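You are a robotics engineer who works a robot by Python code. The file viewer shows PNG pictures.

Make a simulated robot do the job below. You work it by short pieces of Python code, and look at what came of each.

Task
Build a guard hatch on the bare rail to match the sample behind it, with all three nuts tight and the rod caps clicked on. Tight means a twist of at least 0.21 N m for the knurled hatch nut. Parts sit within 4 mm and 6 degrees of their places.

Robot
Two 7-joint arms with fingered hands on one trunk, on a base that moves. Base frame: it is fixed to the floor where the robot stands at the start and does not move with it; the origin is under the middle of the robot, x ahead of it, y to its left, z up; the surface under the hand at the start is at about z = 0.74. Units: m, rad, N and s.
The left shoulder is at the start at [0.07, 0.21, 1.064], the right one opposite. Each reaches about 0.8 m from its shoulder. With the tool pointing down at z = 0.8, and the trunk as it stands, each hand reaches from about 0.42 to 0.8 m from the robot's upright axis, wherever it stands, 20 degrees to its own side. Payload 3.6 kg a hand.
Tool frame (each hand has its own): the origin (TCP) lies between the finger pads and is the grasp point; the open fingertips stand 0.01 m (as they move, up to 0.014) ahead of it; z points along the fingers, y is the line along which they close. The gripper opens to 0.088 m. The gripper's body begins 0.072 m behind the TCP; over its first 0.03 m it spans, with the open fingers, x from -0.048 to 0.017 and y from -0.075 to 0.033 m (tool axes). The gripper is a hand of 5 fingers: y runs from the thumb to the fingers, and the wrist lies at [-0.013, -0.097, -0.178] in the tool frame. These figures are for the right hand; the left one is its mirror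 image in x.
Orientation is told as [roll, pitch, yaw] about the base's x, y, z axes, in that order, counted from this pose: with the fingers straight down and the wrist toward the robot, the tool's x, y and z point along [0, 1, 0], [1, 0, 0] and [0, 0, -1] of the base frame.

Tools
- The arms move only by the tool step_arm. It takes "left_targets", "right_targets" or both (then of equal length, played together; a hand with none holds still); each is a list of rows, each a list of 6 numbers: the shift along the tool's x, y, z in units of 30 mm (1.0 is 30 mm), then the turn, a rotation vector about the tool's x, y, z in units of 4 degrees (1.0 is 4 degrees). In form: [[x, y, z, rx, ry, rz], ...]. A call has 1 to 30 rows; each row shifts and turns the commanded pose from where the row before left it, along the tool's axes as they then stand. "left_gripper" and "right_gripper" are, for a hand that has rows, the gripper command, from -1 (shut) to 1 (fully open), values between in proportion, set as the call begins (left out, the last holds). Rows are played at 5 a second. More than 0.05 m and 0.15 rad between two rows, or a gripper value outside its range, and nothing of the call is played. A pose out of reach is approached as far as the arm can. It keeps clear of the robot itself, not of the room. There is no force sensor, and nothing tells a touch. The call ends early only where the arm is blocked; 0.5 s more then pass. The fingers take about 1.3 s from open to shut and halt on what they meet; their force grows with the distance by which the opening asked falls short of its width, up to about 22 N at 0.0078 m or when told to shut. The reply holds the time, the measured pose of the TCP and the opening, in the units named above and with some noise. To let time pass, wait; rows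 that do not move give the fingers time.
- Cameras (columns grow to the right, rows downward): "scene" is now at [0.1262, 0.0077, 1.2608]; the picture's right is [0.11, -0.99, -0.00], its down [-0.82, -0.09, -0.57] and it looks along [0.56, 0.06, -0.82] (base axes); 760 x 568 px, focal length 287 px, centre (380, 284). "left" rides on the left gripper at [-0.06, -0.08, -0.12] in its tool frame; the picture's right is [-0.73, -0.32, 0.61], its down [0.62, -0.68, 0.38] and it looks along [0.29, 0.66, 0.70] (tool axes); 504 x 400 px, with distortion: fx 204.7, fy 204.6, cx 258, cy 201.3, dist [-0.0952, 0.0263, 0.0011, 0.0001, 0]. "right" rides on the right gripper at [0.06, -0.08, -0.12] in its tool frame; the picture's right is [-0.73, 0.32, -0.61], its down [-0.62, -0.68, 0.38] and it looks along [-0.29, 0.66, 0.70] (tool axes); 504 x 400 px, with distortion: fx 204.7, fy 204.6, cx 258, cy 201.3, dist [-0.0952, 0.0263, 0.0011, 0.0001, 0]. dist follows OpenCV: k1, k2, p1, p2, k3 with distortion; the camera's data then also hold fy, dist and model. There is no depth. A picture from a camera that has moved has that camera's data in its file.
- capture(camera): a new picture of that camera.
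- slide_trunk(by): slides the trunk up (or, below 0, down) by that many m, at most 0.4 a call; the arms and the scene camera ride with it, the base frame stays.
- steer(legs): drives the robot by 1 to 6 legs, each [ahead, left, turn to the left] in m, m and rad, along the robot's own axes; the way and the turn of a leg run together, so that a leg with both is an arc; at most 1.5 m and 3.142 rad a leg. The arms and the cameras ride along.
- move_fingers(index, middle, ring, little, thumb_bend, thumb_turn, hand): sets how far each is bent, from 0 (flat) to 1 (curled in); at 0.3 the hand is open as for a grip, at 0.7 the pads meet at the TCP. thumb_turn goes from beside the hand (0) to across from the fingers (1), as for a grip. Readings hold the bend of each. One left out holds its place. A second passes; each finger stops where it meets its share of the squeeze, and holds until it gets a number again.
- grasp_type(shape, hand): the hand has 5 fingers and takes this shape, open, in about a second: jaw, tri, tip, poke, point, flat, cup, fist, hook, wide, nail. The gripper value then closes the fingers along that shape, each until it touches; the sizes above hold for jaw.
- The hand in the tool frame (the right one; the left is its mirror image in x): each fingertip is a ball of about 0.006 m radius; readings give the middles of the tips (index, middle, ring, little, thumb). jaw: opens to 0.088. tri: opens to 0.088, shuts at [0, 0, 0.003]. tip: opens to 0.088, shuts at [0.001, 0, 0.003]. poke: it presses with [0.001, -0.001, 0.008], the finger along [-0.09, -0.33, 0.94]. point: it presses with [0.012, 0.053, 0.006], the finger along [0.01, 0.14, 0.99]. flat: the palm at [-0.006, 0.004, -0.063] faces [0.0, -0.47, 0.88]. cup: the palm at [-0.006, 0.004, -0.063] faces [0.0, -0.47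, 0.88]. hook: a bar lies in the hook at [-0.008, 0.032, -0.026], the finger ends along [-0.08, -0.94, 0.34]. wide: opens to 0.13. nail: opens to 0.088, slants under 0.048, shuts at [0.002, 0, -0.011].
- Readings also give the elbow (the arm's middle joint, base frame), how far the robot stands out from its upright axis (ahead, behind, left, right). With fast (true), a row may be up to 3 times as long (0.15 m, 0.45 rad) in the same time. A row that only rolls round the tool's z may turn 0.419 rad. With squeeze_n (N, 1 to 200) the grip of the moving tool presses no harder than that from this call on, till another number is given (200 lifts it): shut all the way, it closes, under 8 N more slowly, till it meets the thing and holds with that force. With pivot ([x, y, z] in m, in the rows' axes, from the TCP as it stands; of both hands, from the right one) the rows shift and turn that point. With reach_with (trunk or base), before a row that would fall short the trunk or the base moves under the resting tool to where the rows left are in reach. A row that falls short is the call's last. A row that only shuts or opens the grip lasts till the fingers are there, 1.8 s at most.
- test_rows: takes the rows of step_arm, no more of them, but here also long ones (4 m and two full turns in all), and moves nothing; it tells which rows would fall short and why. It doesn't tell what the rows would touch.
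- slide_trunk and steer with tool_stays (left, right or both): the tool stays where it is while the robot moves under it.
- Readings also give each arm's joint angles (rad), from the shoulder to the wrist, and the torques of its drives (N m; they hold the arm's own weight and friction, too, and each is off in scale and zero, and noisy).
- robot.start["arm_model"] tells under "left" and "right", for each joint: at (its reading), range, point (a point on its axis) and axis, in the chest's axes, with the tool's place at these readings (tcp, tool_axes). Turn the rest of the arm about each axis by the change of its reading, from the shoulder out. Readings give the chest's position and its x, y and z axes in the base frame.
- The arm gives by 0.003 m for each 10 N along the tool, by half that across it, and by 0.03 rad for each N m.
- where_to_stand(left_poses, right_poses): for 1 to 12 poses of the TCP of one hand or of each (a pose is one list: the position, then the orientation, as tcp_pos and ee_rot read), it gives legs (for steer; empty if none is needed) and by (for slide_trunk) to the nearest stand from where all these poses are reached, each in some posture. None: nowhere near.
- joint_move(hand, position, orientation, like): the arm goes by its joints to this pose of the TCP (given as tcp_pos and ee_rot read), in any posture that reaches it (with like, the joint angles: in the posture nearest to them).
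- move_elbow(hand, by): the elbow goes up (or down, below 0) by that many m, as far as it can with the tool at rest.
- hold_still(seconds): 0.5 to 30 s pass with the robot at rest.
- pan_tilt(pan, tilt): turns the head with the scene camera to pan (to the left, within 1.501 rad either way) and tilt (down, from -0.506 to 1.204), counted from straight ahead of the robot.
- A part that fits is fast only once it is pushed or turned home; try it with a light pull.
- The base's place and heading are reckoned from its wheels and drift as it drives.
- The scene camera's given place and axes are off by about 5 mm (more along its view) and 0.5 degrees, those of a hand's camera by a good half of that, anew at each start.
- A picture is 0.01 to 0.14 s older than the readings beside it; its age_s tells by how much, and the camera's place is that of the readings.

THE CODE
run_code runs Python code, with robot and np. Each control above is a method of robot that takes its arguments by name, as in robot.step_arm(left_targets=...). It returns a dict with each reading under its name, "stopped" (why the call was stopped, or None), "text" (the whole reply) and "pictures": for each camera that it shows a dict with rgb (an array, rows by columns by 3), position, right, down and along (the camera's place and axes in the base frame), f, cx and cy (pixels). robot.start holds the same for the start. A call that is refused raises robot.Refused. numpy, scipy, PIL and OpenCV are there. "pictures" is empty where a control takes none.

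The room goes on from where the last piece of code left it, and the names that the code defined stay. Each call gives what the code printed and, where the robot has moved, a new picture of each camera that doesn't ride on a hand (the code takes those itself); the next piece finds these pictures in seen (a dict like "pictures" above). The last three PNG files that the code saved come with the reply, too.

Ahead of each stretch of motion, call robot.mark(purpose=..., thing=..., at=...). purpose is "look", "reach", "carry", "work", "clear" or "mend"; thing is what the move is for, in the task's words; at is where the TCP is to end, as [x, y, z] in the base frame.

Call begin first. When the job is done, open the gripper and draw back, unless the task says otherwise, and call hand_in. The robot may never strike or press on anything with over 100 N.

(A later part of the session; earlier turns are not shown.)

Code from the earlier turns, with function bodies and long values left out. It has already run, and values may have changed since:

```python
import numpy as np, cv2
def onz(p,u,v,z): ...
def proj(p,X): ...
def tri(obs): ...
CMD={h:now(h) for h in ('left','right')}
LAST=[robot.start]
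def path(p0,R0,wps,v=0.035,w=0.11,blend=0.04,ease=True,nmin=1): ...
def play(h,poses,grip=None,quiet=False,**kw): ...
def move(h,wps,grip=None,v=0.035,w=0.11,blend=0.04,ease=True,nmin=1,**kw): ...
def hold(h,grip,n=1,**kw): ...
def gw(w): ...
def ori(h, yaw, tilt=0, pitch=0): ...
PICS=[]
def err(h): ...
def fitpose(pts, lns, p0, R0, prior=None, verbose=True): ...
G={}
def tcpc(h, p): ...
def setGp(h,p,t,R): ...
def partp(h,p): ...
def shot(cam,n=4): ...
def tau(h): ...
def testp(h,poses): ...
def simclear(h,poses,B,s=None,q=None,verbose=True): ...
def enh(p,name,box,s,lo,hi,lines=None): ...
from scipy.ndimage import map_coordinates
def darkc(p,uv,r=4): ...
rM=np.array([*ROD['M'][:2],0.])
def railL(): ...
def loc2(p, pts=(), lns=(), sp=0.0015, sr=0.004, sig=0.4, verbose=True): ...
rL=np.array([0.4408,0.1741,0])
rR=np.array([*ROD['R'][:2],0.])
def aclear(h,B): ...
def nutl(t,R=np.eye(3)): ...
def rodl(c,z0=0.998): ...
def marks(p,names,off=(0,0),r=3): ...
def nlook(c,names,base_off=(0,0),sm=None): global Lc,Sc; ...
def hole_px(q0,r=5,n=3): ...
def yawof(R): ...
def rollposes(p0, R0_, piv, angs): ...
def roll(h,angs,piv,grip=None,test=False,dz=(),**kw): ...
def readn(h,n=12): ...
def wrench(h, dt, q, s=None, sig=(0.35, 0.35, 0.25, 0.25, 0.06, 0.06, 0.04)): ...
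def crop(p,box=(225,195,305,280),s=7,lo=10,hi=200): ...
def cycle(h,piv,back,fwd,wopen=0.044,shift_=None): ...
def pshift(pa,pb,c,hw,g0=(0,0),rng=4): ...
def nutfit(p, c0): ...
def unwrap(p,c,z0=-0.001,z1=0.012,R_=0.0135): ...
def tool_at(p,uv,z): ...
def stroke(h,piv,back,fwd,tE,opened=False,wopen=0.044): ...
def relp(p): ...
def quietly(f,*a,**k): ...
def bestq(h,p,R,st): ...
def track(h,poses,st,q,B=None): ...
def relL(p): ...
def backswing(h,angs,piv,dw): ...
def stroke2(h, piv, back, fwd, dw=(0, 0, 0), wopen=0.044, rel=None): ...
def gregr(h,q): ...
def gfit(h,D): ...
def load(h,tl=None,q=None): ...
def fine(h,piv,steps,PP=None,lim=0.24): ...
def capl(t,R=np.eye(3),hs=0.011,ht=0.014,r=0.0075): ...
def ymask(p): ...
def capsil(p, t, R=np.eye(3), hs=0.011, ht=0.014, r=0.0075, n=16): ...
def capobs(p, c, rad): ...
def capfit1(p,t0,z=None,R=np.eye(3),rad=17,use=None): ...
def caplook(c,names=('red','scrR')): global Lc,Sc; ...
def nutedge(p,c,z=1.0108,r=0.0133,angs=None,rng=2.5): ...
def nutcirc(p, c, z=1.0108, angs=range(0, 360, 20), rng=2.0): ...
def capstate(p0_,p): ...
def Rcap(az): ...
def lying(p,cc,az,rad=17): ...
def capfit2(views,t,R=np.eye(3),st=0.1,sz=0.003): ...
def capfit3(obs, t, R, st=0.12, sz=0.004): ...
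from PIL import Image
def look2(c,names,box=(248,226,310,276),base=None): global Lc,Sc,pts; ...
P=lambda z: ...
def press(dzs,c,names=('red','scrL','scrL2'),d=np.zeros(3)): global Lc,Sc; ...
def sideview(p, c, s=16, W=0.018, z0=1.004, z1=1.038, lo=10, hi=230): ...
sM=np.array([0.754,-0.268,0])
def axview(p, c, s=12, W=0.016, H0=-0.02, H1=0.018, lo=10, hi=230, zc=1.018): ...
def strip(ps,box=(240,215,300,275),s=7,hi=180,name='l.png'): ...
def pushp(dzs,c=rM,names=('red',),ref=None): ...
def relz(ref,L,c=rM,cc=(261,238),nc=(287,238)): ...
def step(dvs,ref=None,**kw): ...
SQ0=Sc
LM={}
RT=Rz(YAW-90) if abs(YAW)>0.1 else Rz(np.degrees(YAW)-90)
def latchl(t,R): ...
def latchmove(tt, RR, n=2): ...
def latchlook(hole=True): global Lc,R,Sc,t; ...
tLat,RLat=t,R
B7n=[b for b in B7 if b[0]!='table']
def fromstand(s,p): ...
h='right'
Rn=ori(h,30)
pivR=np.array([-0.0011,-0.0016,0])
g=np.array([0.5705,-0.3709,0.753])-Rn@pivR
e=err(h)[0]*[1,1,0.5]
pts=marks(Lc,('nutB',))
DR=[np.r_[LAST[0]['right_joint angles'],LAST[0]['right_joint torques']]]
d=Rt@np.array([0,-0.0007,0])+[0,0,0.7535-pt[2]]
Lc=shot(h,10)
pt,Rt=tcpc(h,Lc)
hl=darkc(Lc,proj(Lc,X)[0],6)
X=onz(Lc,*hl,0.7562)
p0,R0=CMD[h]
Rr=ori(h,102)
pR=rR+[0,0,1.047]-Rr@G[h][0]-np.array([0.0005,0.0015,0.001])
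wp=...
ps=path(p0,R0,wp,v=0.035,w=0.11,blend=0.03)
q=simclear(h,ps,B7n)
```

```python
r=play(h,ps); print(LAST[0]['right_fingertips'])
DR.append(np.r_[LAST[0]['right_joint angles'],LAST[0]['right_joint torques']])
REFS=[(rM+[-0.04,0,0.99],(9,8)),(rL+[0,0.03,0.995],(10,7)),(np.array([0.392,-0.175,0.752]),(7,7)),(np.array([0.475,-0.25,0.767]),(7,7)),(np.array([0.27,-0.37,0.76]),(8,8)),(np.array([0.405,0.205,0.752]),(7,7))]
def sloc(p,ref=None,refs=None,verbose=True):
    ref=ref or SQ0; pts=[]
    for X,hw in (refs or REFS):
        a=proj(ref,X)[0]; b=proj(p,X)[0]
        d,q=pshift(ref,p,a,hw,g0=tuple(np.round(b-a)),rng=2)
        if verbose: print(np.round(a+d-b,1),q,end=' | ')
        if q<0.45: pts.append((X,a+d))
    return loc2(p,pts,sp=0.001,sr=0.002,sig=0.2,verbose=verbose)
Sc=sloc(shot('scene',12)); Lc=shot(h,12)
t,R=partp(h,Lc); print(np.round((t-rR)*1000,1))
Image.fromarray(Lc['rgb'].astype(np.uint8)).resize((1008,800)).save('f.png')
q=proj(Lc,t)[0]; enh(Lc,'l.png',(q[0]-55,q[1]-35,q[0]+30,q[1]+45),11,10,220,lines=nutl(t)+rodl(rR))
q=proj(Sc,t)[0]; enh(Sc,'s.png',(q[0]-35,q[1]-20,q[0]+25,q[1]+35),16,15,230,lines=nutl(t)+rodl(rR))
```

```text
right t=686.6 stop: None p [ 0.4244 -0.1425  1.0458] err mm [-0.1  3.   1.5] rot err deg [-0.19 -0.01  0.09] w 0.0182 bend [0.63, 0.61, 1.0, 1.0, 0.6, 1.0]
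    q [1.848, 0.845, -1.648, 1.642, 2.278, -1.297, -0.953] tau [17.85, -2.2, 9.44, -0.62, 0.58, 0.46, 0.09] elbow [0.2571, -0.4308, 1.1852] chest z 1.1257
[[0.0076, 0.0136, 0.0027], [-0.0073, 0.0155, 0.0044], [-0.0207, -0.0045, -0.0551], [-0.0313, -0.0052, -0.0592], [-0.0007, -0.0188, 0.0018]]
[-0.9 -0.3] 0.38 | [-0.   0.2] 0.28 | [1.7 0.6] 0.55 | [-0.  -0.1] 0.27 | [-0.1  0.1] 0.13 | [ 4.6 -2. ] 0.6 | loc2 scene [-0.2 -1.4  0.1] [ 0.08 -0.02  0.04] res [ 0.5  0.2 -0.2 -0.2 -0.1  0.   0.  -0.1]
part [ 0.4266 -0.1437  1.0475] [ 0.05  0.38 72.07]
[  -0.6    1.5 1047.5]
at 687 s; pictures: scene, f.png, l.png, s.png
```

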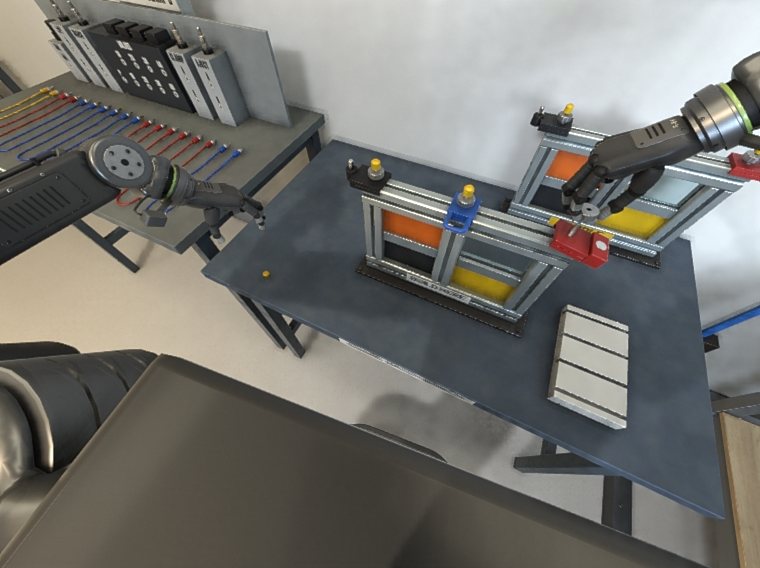

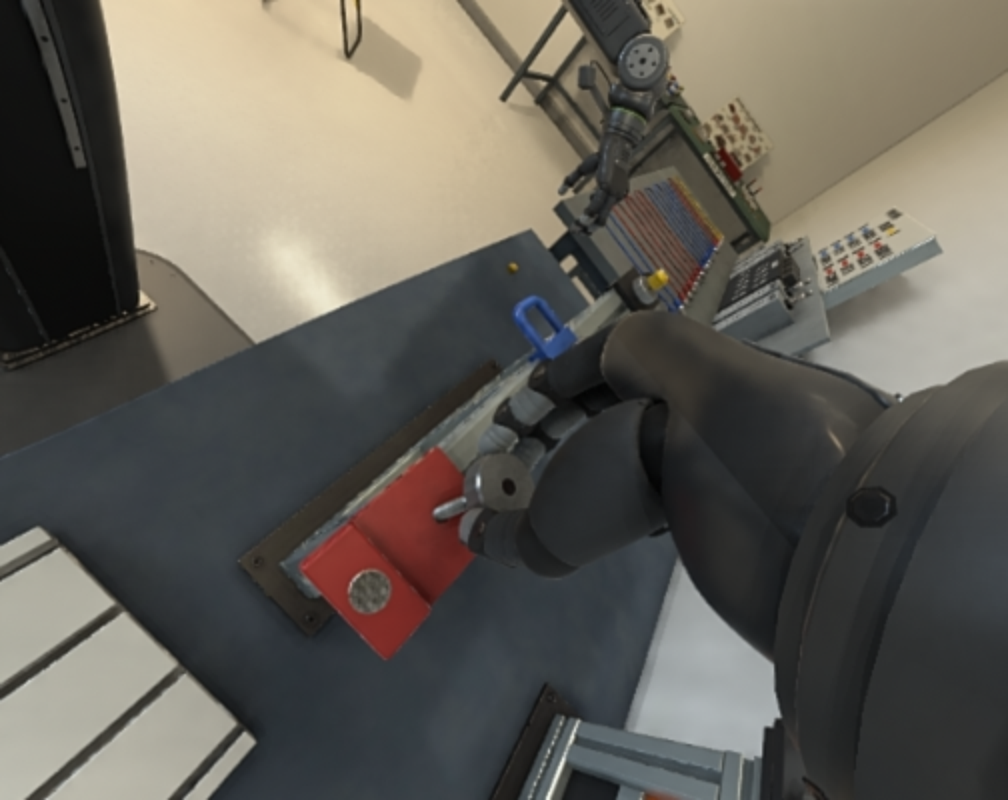

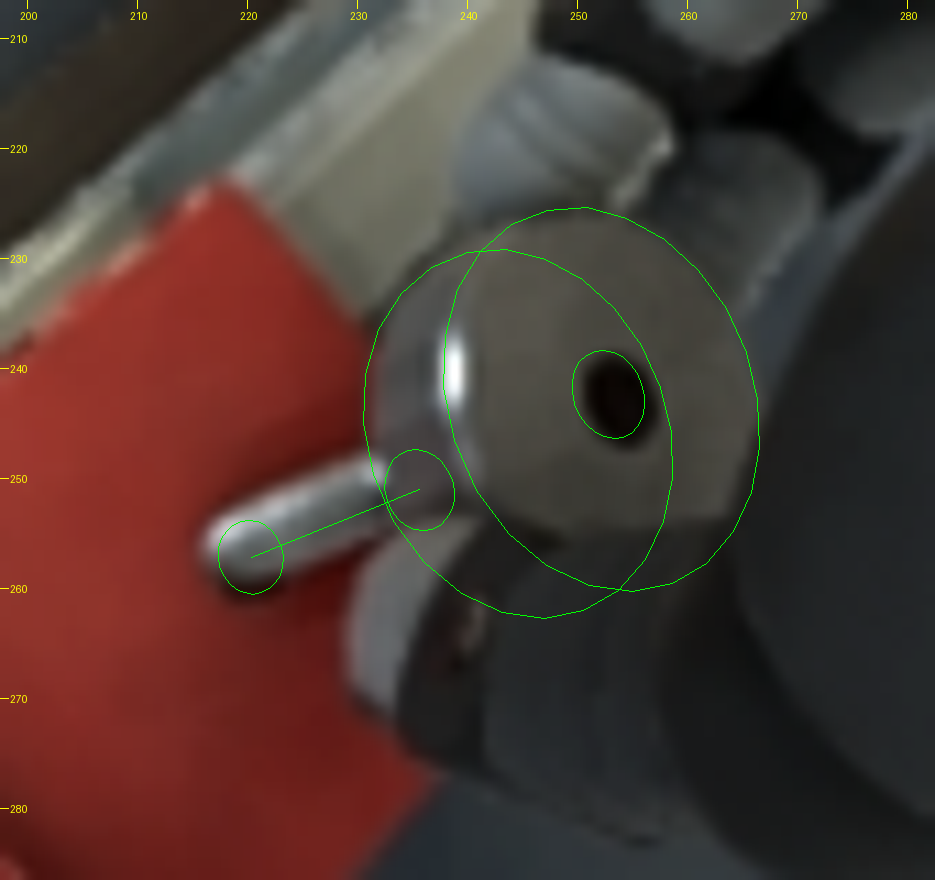

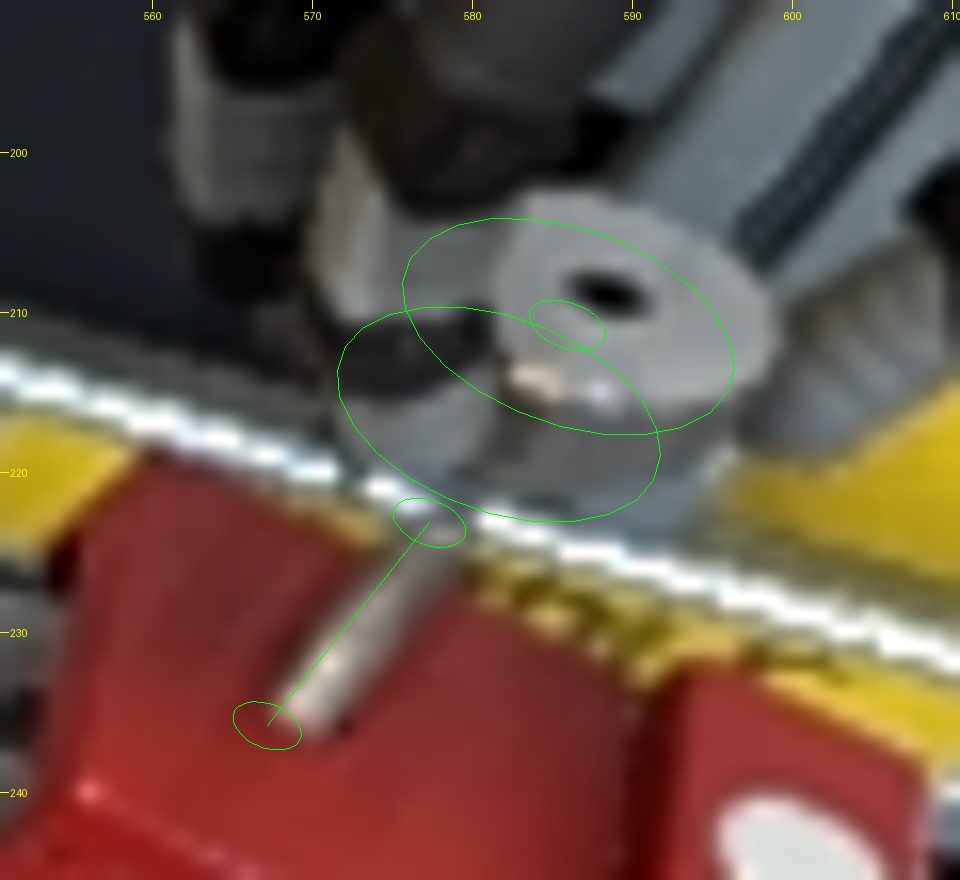

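```python
pts=marks(Lc,('scrR','scrR2','scrL')); Lc=loc2(Lc,pts,sp=0.001,sr=0.002)
def rodmid(p,c,zs=(1.004,1.008,1.012),show=True):
    # middle of the rod across its length, from where the red background ends on both sides
    out=[]
    for z in zs:
        X=c*[1,1,0]+[0,0,z]; v=X-np.array(p['position']); e=np.cross(v,[0,0,1]); e/=np.linalg.norm(e)
        s=np.arange(-0.009,0.009,0.0001); uv=proj(p,X+s[:,None]*e)
        I=np.stack([map_coordinates(p['rgb'][...,k].astype(float),[uv[:,1],uv[:,0]],order=1) for k in range(3)],-1)
        sat=(I[:,0]-I[:,1])/(I[:,0]+I[:,1]+10); w=np.clip((np.percentile(sat,80)-sat)/(np.percentile(sat,80)-sat.min()),0,1); w=(w>0.5)
        m=s[w].mean(); out.append((X+m*e,proj(p,X+m*e)[0]))
        if show: print(p['cam'],z,'off %.2f width %.1f'%(m*1000,w.sum()*0.1),np.round(e,2))
    return out
oL=rodmid(Lc,rR); oS=rodmid(Sc,rR)
def rodxy(views):
    A=[];b=[]
    for p,o in views:
        for X,uv in o:
            v=X-np.array(p['position']); e=np.cross(v,[0,0,1]); e/=np.linalg.norm(e); A.append(e[:2]); b.append(e[:2]@X[:2])
    return np.r_[np.linalg.lstsq(np.array(A),np.array(b),rcond=None)[0],0]
rRn=rodxy([(Lc,oL),(Sc,oS)]); print('rod',np.round((rRn-rR)*1000,1))
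hL=darkc(Lc,np.array([253.5,242.9]),6); hS=darkc(Sc,np.array([588.4,208.9]),4); Xh,rs_=tri([(Lc,*hL),(Sc,*hS)]); pt,Rt=tcpc(h,Lc)
print('hole',np.round((Xh-rRn)*1000,1),'res',np.round(rs_*1000,1),hL,hS,'in tool',np.round(Rt.T@(Xh-pt)*1000,1))
Image.fromarray(np.concatenate([axview(Lc,c,s=12,hi=240,W=0.02,H0=-0.03,H1=0.02) for c in (rL,)]+[axview(PICS[35],sM,s=12,hi=240,W=0.02,H0=-0.03,H1=0.02)],1)).save('m.png')
v=rL+[0,0,1.018]-Lc['position']; print(np.degrees(np.arctan2(-v[2],np.linalg.norm(v[:2]))))
```

```text
scrR [128.6 280.4] [0.1 0. ]
scrR2 [156.2 309.5] [-0.9 -0.4]
scrL [247.5 181.8] [-1.   2.3]
loc2 right [ 0.2 -0.3  1.6] [ 0.08 -0.03  0.04] res [-0.5 -0.   0.4  0.4  0.5 -1.9]
right 1.004 off -0.80 width 7.1 [ 0.9  -0.44  0.  ]
right 1.008 off -0.90 width 6.9 [ 0.9  -0.44  0.  ]
right 1.012 off 1.58 width 9.7 [ 0.9  -0.44  0.  ]
scene 1.004 off 1.50 width 6.3 [-0.34 -0.94  0.  ]
scene 1.008 off 1.25 width 6.4 [-0.34 -0.94  0.  ]
scene 1.012 off 1.25 width 6.4 [-0.34 -0.94  0.  ]
rod [-0.6 -1.2  0. ]
hole [   0.5    1.5 1051. ] res [0.1 0.1] (np.float64(253.91610869107146), np.float64(243.02067291460781)) (np.float64(588.5120458706721), np.float64(208.94458899490854)) in tool [-1.9 -2.7 -3.4]
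20.048893035421024
at 687 s; pictures: m.png
```

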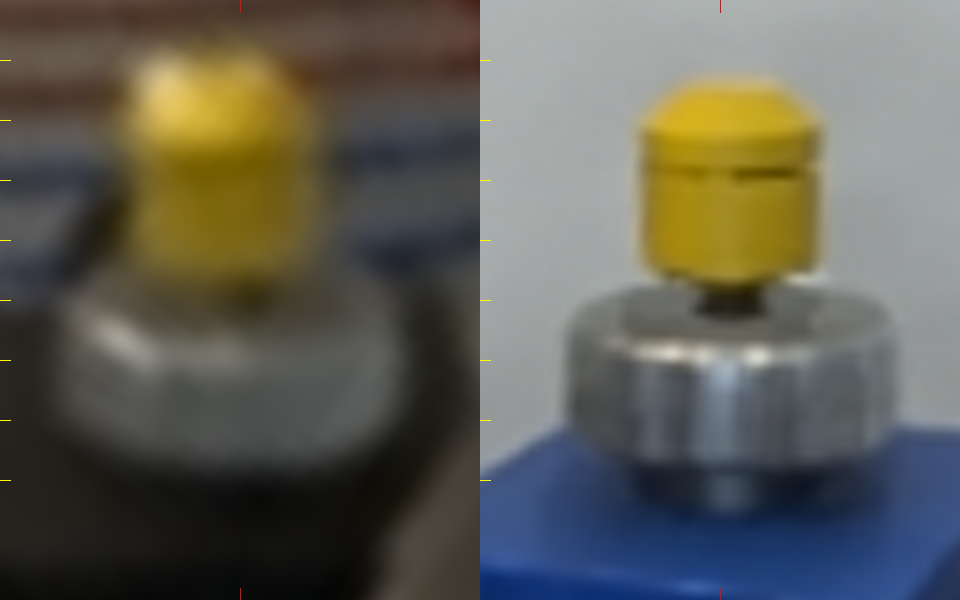

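```python
setGp(h,Lc,Xh,np.eye(3)); rRn=rodxy([(Lc,oL[:2]),(Sc,oS)]); print((rRn-rR)*1000)
p0,R0=CMD[h]; d=rRn-Xh; d[2]=-0.008
r=play(h,[(p0+d*[1,1,0.5],R0),(p0+d,R0)])
def nlookR(zs=(1.003,1.006)):
    global Lc,Sc,Xh,rRn
    Sc=sloc(shot('scene',12),verbose=False); Lc=shot(h,12); Lc=loc2(Lc,quietly(marks,Lc,('scrR','scrR2')),sp=0.001,sr=0.002)
    t,R=partp(h,Lc)
    oL=rodmid(Lc,rRn,zs); oS=rodmid(Sc,rRn,(1.003,1.006,1.009)); rr=rodxy([(Lc,oL),(Sc,oS)]); print('rod',np.round((rr-rR)*1000,1))
    hL=darkc(Lc,proj(Lc,t)[0],6); hS=darkc(Sc,proj(Sc,t)[0],4); Xh,rs_=tri([(Lc,*hL),(Sc,*hS)]); pt,Rt=tcpc(h,Lc)
    print('hole-rod',np.round((Xh-rr)*1000,1),'res',np.round(rs_*1000,1),np.round(hL,1),np.round(hS,1),'in tool',np.round(Rt.T@(Xh-pt)*1000,1))
    q=proj(Lc,t)[0]; enh(Lc,'l.png',(q[0]-50,q[1]-30,q[0]+25,q[1]+40),12,10,220,lines=nutl(Xh)+rodl(rr))
    q=proj(Sc,t)[0]; enh(Sc,'s.png',(q[0]-30,q[1]-15,q[0]+20,q[1]+30),18,15,230,lines=nutl(Xh)+rodl(rr)); return rr
rr=nlookR(); tn0=tau(h).copy()
```

```text
[-1.3782 -0.9115  0.    ]
right t=688.2 stop: None p [ 0.4247 -0.1457  1.0385] err mm [1.4 1.  2.2] rot err deg [-0.18  0.02  0.09] w 0.0188 bend [0.63, 0.61, 1.0, 1.0, 0.59, 1.0]
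    q [1.833, 0.855, -1.649, 1.655, 2.265, -1.283, -0.958] tau [17.45, -2.85, 9.63, -0.46, 0.67, 0.35, -0.01] elbow [0.2543, -0.4375, 1.1815] chest z 1.1257
loc2 right [-0.4  0.5  0.2] [ 0.05  0.04 -0.  ] res [-0.1 -0.6  0.1  0.3]
part [ 0.4267 -0.1473  1.0422] [-0.01  0.09 -0.04]
right 1.003 off 3.05 width 11.8 [ 0.91 -0.42  0.  ]
right 1.006 off 3.00 width 11.9 [ 0.91 -0.42  0.  ]
scene 1.003 off 0.10 width 5.9 [-0.35 -0.94  0.  ]
scene 1.006 off 0.10 width 6.3 [-0.35 -0.94  0.  ]
scene 1.009 off -0.10 width 6.5 [-0.35 -0.94  0.  ]
rod [ 1.5 -2.   0. ]
hole-rod [  -2.2    0.1 1041.6] res [0.1 0.1] [253.4 242.8] [586. 215.] in tool [-1.8 -2.4 -2.8]
at 688 s; pictures: scene, l.png, s.png
```

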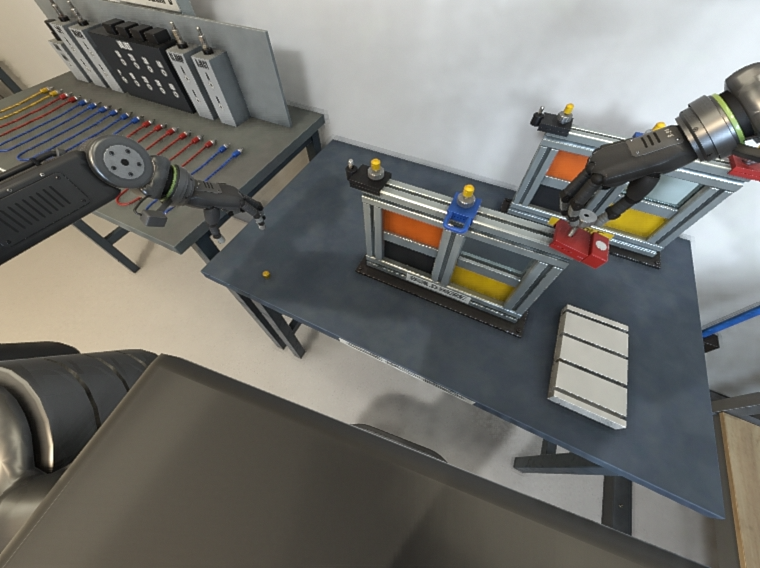

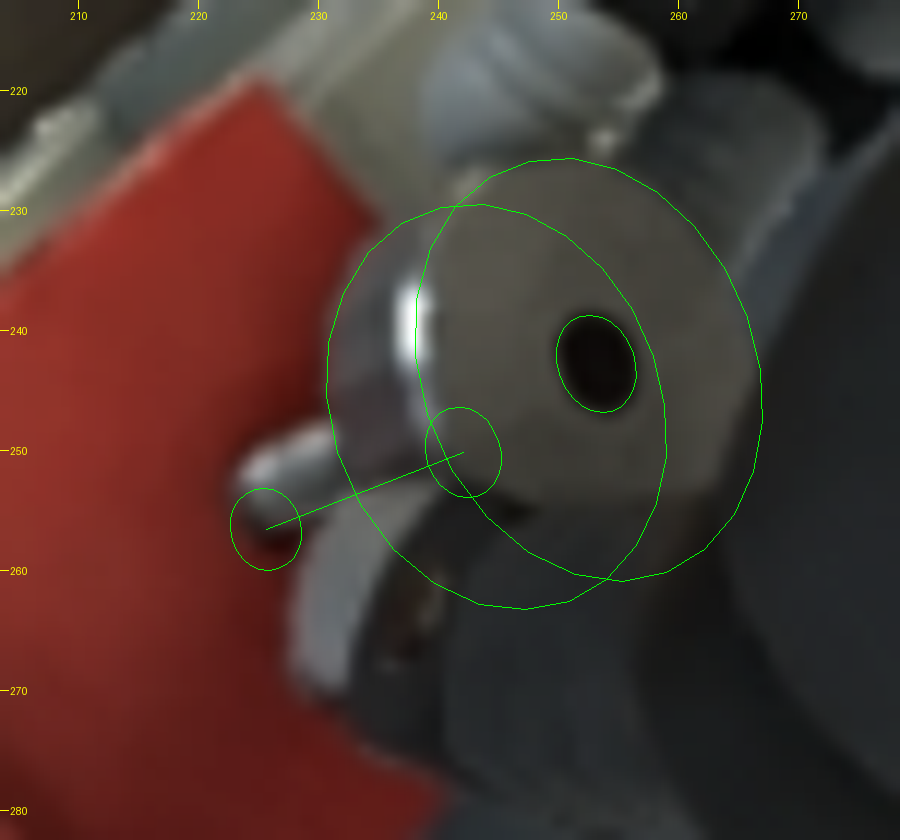

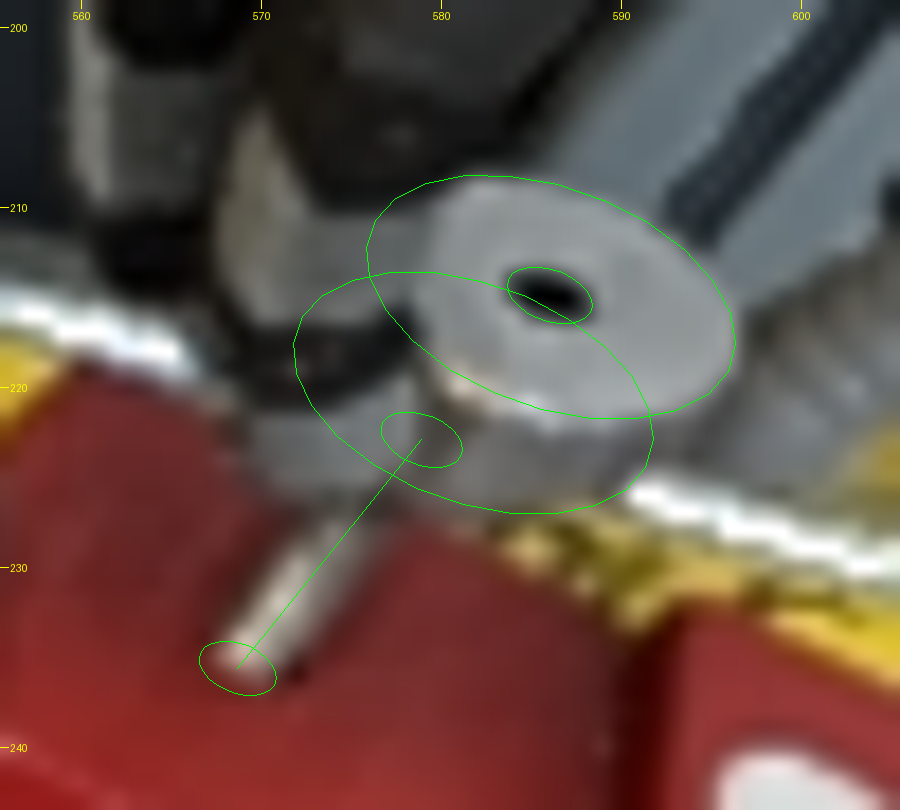

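```python
p0,R0=CMD[h]; d=np.array([0,0.0005,0])
r=play(h,[(p0+d+[0,0,-z/1000],R0) for z in (1,2.5,4.5,6.5)])
wrench(h,tau(h)-tn0,LAST[0][h+'_joint angles']); print(LAST[0]['right_fingertips'])
rRn=rR+np.array([-0.0009,-0.0011,0])
def nlookR():
    global Lc,Sc,Xh
    Sc=sloc(shot('scene',12),verbose=False); Lc=shot(h,12); Lc=loc2(Lc,quietly(marks,Lc,('scrR','scrR2')),sp=0.001,sr=0.002)
    t,R=partp(h,Lc)
    hL=darkc(Lc,proj(Lc,t)[0],6); hS=darkc(Sc,proj(Sc,t)[0],4); Xh,rs_=tri([(Lc,*hL),(Sc,*hS)]); pt,Rt=tcpc(h,Lc)
    print('hole-rod',np.round((Xh-rRn)*1000,1),'res',np.round(rs_*1000,1),np.round(hL,1),np.round(hS,1),'in tool',np.round(Rt.T@(Xh-pt)*1000,1))
    q=proj(Lc,t)[0]; enh(Lc,'l.png',(q[0]-50,q[1]-30,q[0]+25,q[1]+40),12,10,220,lines=nutl(t)+rodl(rRn))
    q=proj(Sc,t)[0]; enh(Sc,'s.png',(q[0]-30,q[1]-15,q[0]+30,q[1]+35),16,15,230,lines=nutl(t)+rodl(rRn))
nlookR()
```

```text
right t=689.4 stop: None p [ 0.4237 -0.1444  1.0317] err mm [0.5 1.8 1.9] rot err deg [-0.22 -0.01  0.05] w 0.0188 bend [0.63, 0.61, 1.0, 1.0, 0.59, 1.0]
    q [1.819, 0.857, -1.651, 1.662, 2.257, -1.272, -0.963] tau [17.18, -0.85, 8.69, -0.53, 0.25, 0.17, 0.03] elbow [0.2517, -0.4374, 1.1781] chest z 1.1257
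F [ 0.2 -2.5  1.3] M [-0.056 -0.06   0.147] sd Mz 0.063 res [ 0.21  0.92 -0.22  0.45  0.01  0.05 -0.01]
[[0.0076, 0.0136, 0.0027], [-0.0073, 0.0155, 0.0044], [-0.0207, -0.0045, -0.0551], [-0.0313, -0.0052, -0.0592], [-0.0003, -0.0194, 0.0018]]
loc2 right [0.3 0.5 0.3] [ 0.05 -0.03 -0.  ] res [-0.1 -0.3  0.3  0.2]
part [ 0.4266 -0.146   1.0355] [-0.06 -0.   -0.08]
hole-rod [  -0.2    0.2 1035.6] res [0. 0.] [253.5 242.5] [583.  218.3] in tool [-1.5 -2.6 -3.5]
at 689 s; pictures: scene, l.png, s.png
```

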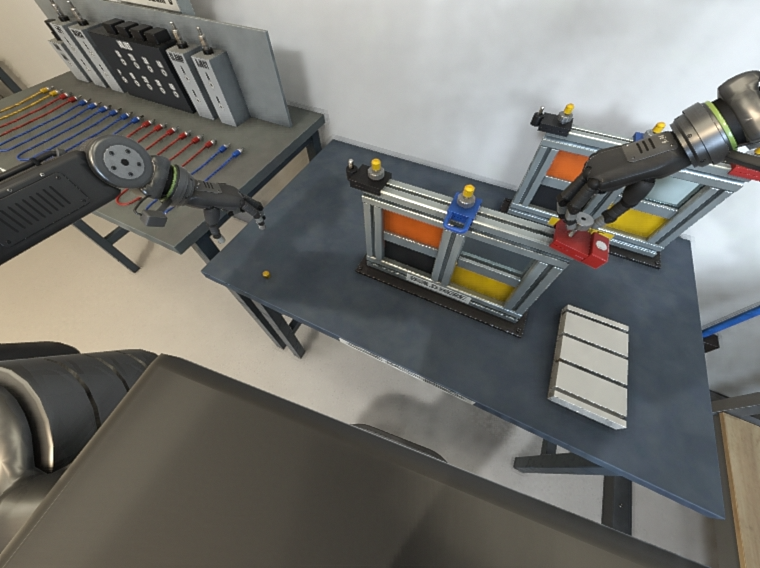

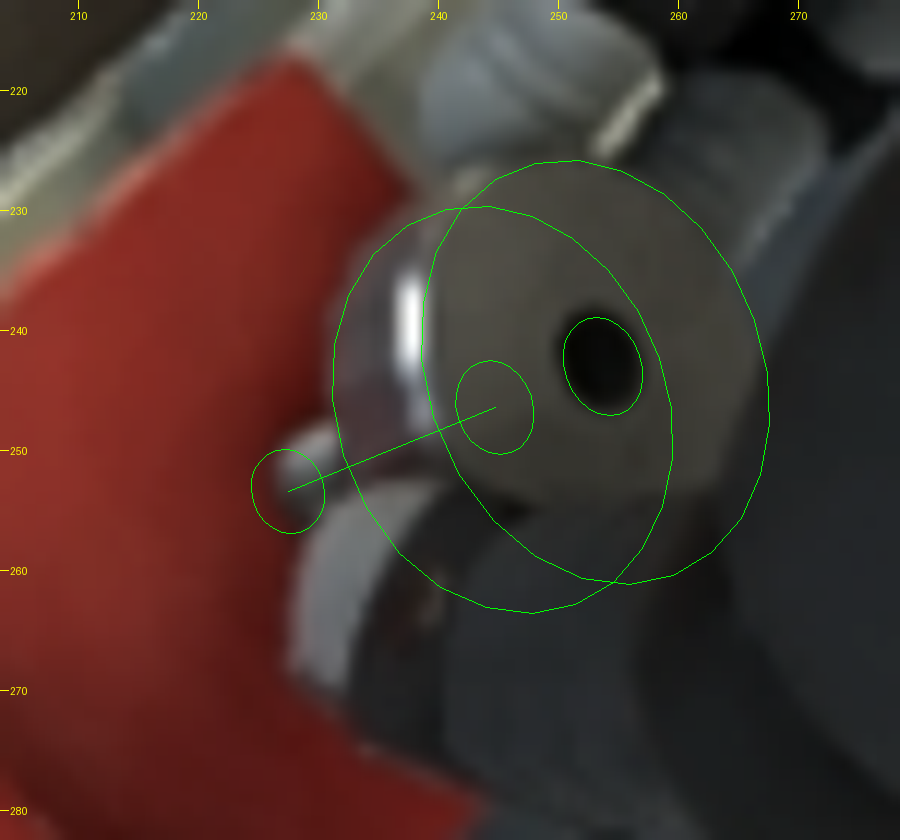

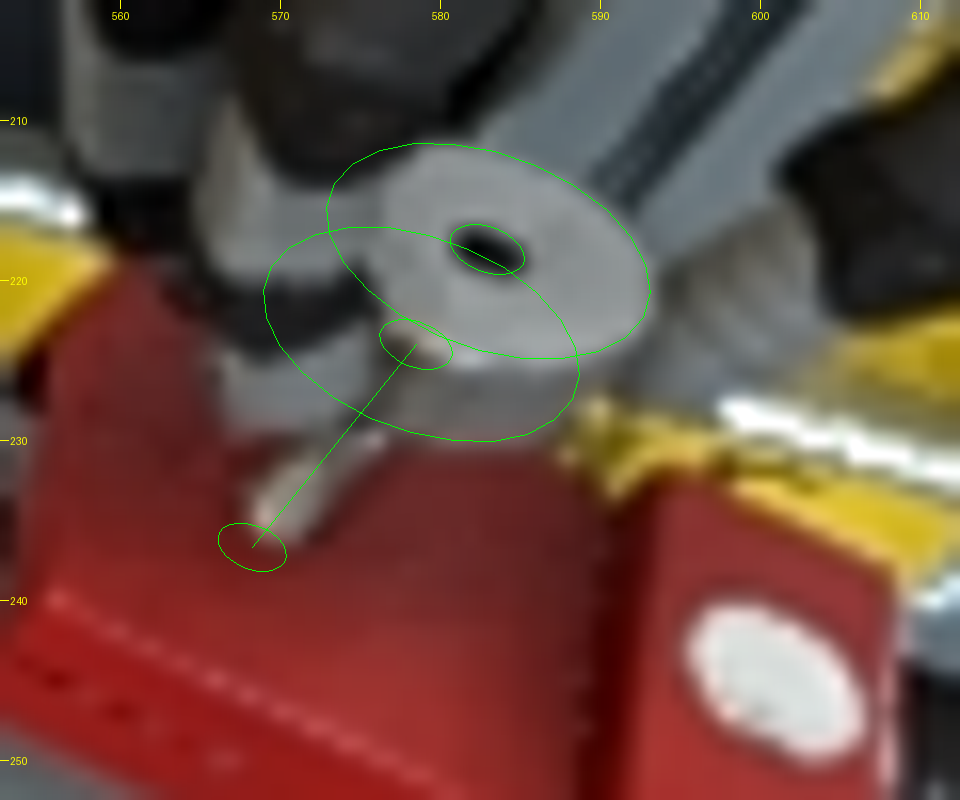

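```python
p0,R0=CMD[h]
r=move(h,[(p0+[0,-0.0003,-0.0195],R0)],v=0.005)
wrench(h,tau(h)-tn0,LAST[0][h+'_joint angles']); print(LAST[0]['right_fingertips'])
nlookR()
```

```text
right t=691.1 stop: None p [ 0.4241 -0.1448  1.014 ] err mm [0.8 1.8 3.7] rot err deg [-0.14 -0.12  0.15] w 0.0188 bend [0.63, 0.61, 1.0, 1.0, 0.6, 1.0]
    q [1.78, 0.867, -1.656, 1.679, 2.232, -1.241, -0.976] tau [15.21, -0.9, 7.0, -0.46, -0.07, -0.43, 0.0] elbow [0.2549, -0.4391, 1.1702] chest z 1.1258
F [ 1.6 -3.6  5.4] M [-0.048 -0.026  0.085] sd Mz 0.063 res [ 0.08  0.55 -0.17  0.17  0.02  0.03 -0.01]
[[0.007, 0.0127, 0.0028], [-0.0085, 0.0163, 0.0042], [-0.0207, -0.0045, -0.0551], [-0.0313, -0.0052, -0.0592], [-0.0002, -0.0179, 0.0032]]
loc2 right [-0.2  0.7  0.4] [0.06 0.01 0.02] res [-0.3 -0.3  0.5  0.1]
part [ 0.4264 -0.1462  1.0178] [ 0.04 -0.07  0.03]
hole-rod [   4.2   -1.2 1016.5] res [0.1 0.1] [255.6 248.7] [576.5 226.4] in tool [-5.7 -4.8 -2. ]
at 691 s; pictures: scene, l.png, s.png
```

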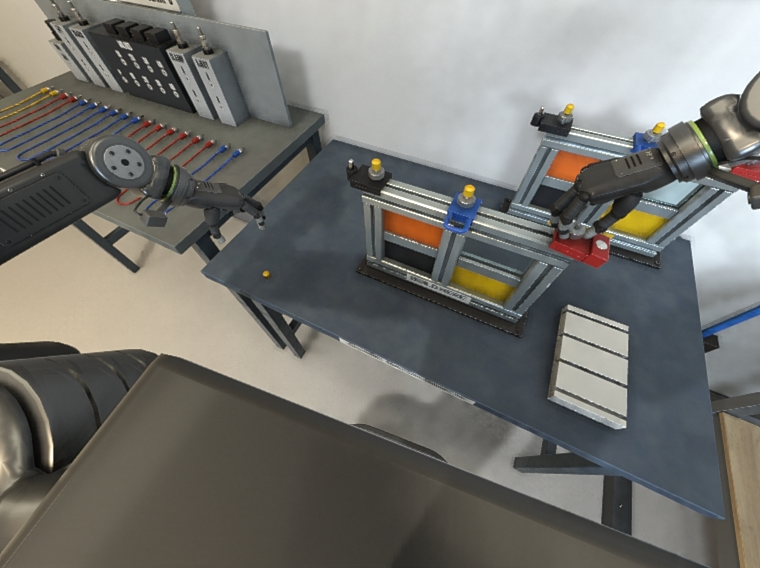

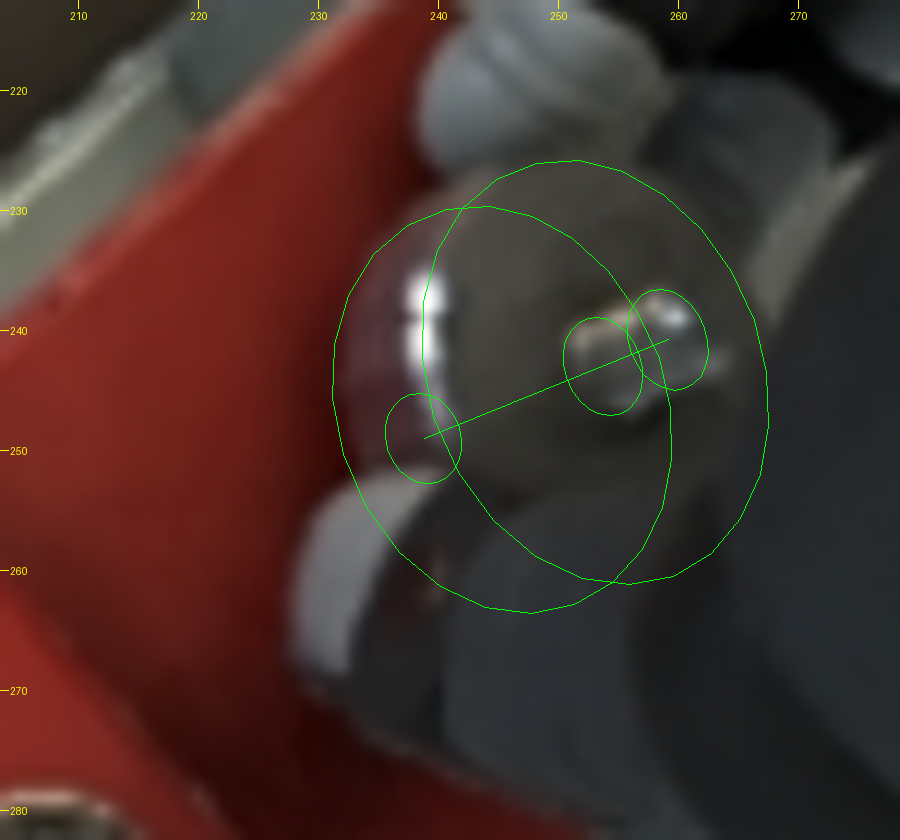

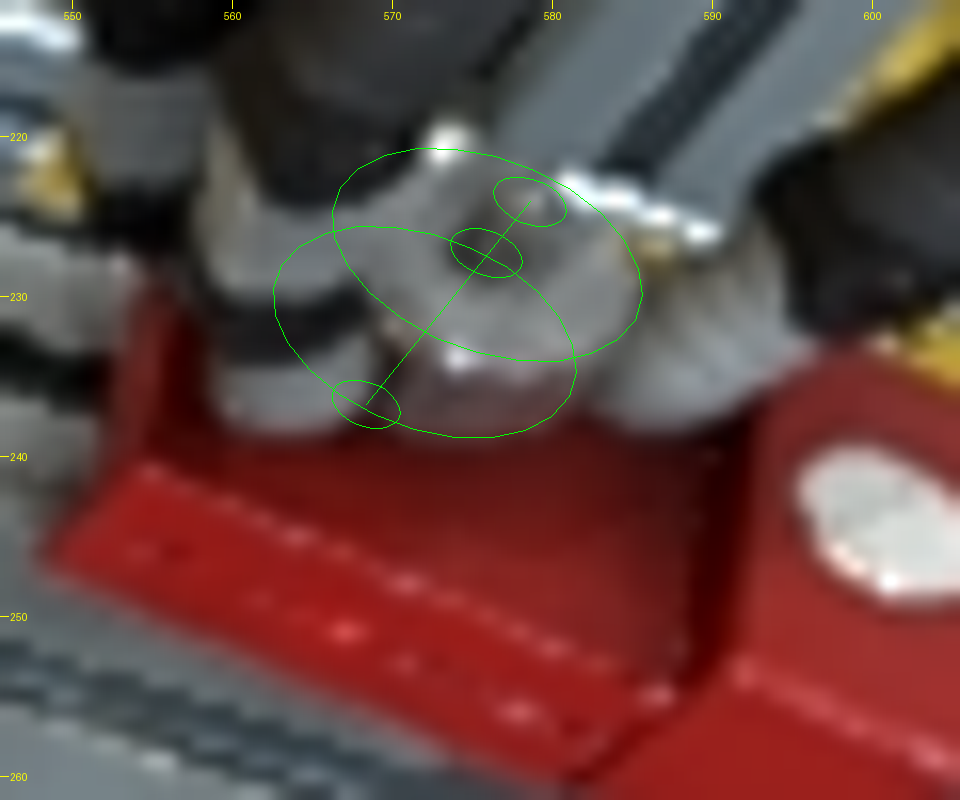

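```python
enh(Sc,'s.png',(540,212,620,275),13,15,230,lines=latchl(tLat+[-0.001,0,0],RLat))
enh(Lc,'l.png',(150,195,290,350),7,10,220,lines=latchl(tLat+[-0.001,0,0],RLat))
```

```text
at 691 s; pictures: s.png, l.png
```

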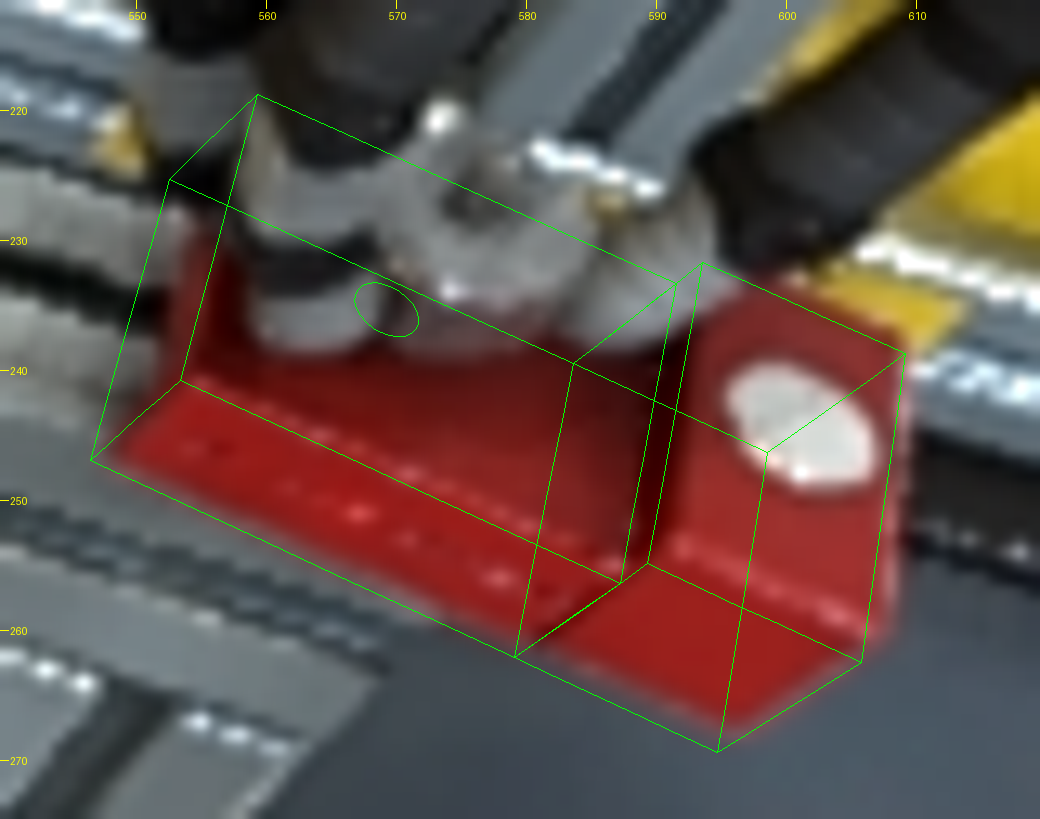

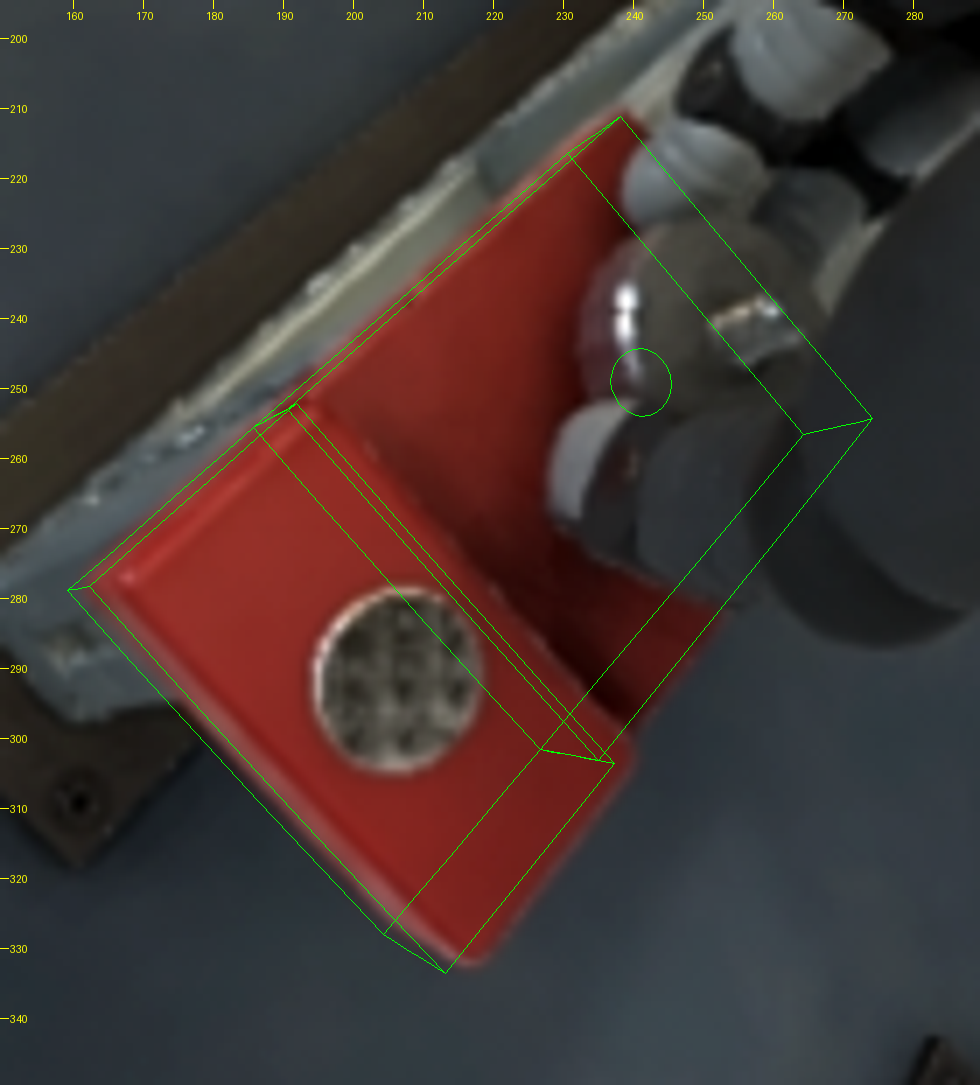

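```python
obs=[(Lc,LM['B'],(167.5,277)),(Lc,LM['A'],(217,331.5)),(Lc,LM['E'],(239.5,303)),(Lc,LM['D'],(194,254.5)),(Lc,LM['disc'],(206.5,291.7)),(Lc,(-0.0195,-0.0235,0),(238.5,210.8)),
(Sc,(-0.019,-0.023,0),(554.5,241)),(Sc,(-0.019,-0.0235,-0.016),(548.3,246.3)),(Sc,LM['B'],(606.5,260.5)),(Sc,LM['C'],(596,268.5)),(Sc,LM['disc'],(601,244.3)),(Sc,LM['D'],(592,253.5))]
t,R=fitpose(obs,[],rR+[0,0,0.999],RT,prior=[0.003,0.003,0.005,0.2,0.2,0.2]); print(np.round((t-rR)*1000,1))
print('under nut collar rear',(t+R@[-0.0095,0,0])[2],'rear edge',(t+R@[-0.0195,0,0])[2],'pivot underside',(t+R@[0.02,0,-0.008])[2])
pt,Rt=tcpc(h,Lc); print([np.round(pt+Rt@np.array(f),4) for f in LAST[0]['right_fingertips']])
```

```text
pose [ 0.4268 -0.1453  1.0015] rpy [  0.09   7.15 -92.71] sd [0.2 0.2 0.4] [0.5  0.8  0.31] 
 res [-0.4  0.7  0.1  1.5 -0.1 -0.3 -0.4 -0.9 -0.5  0.1  0.5 -0.4 -0.3 -1.  -0.9  0.6 -0.  -0.7  0.4 -1.1 -0.6  0.1 -0.8 -0.2 -0.  -0.   0.2  0.2 -0.  -0. ]
[  -0.4   -0.1 1001.5]
under nut collar rear 1.0026504929700524 rear edge 1.0038958449840274 pivot underside 0.9910389919937622
[array([ 0.4144, -0.133 ,  1.0116]), array([ 0.4288, -0.1263,  1.0102]), array([ 0.445 , -0.1439,  1.0696]), array([ 0.4555, -0.1424,  1.0737]), array([ 0.4279, -0.1614,  1.0112])]
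at 691 s; pictures: none, as the robot has not moved
```

```python
robot.mark(purpose='work',thing='screw the right nut tight',at=[0.426,-0.146,1.012])
pivR=np.array([-0.0014,-0.0022,0]); fwd=[7]+[13]*11+[7]
print(roll(h,fwd,pivR,test=True))
NP=[Lc]; NS=[Sc]
r=roll(h,fwd,pivR,dz=[0,0,0,0.0001,0.0001,0.0001]); tl=tau(h).copy(); ql=r[h+'_joint angles']; print(r['right_fingertips'])
TOT=sum(fwd)
Lc=shot(h,10); Sc=sloc(shot('scene',10),verbose=False); NP.append(Lc); NS.append(Sc)
pt,Rt=tcpc(h,Lc); print('rod in tool',np.round(Rt.T@(rRn+[0,0,1.0178]-pt)*1000,1))
enh(Sc,'s.png',(540,205,620,275),12,15,230); enh(Lc,'l.png',(190,195,300,300),9,10,220,lines=nutl(rRn+[0,0,1.0175]))
```

```text
every row is in reach
right t=694.3 stop: None p [ 0.4292 -0.1468  1.0125] err mm [1.7 2.6 2.5] rot err deg [ 0.16 -0.1   0.13] w 0.0174 bend [0.64, 0.62, 1.0, 1.0, 0.6, 1.0]
    q [2.454, 0.257, -2.416, 1.93, 1.78, -1.318, 2.309] tau [12.91, 0.68, 0.59, -1.0, 0.47, -2.51, -0.14] elbow [0.2338, -0.2823, 1.3435] chest z 1.124
[[0.0068, 0.0133, 0.0029], [-0.0062, 0.0141, 0.004], [-0.0207, -0.0045, -0.0551], [-0.0313, -0.0052, -0.0592], [0.0013, -0.0196, 0.0028]]
rod in tool [-2.1 -2.1 -5.3]
at 694 s; pictures: scene, s.png, l.png
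```

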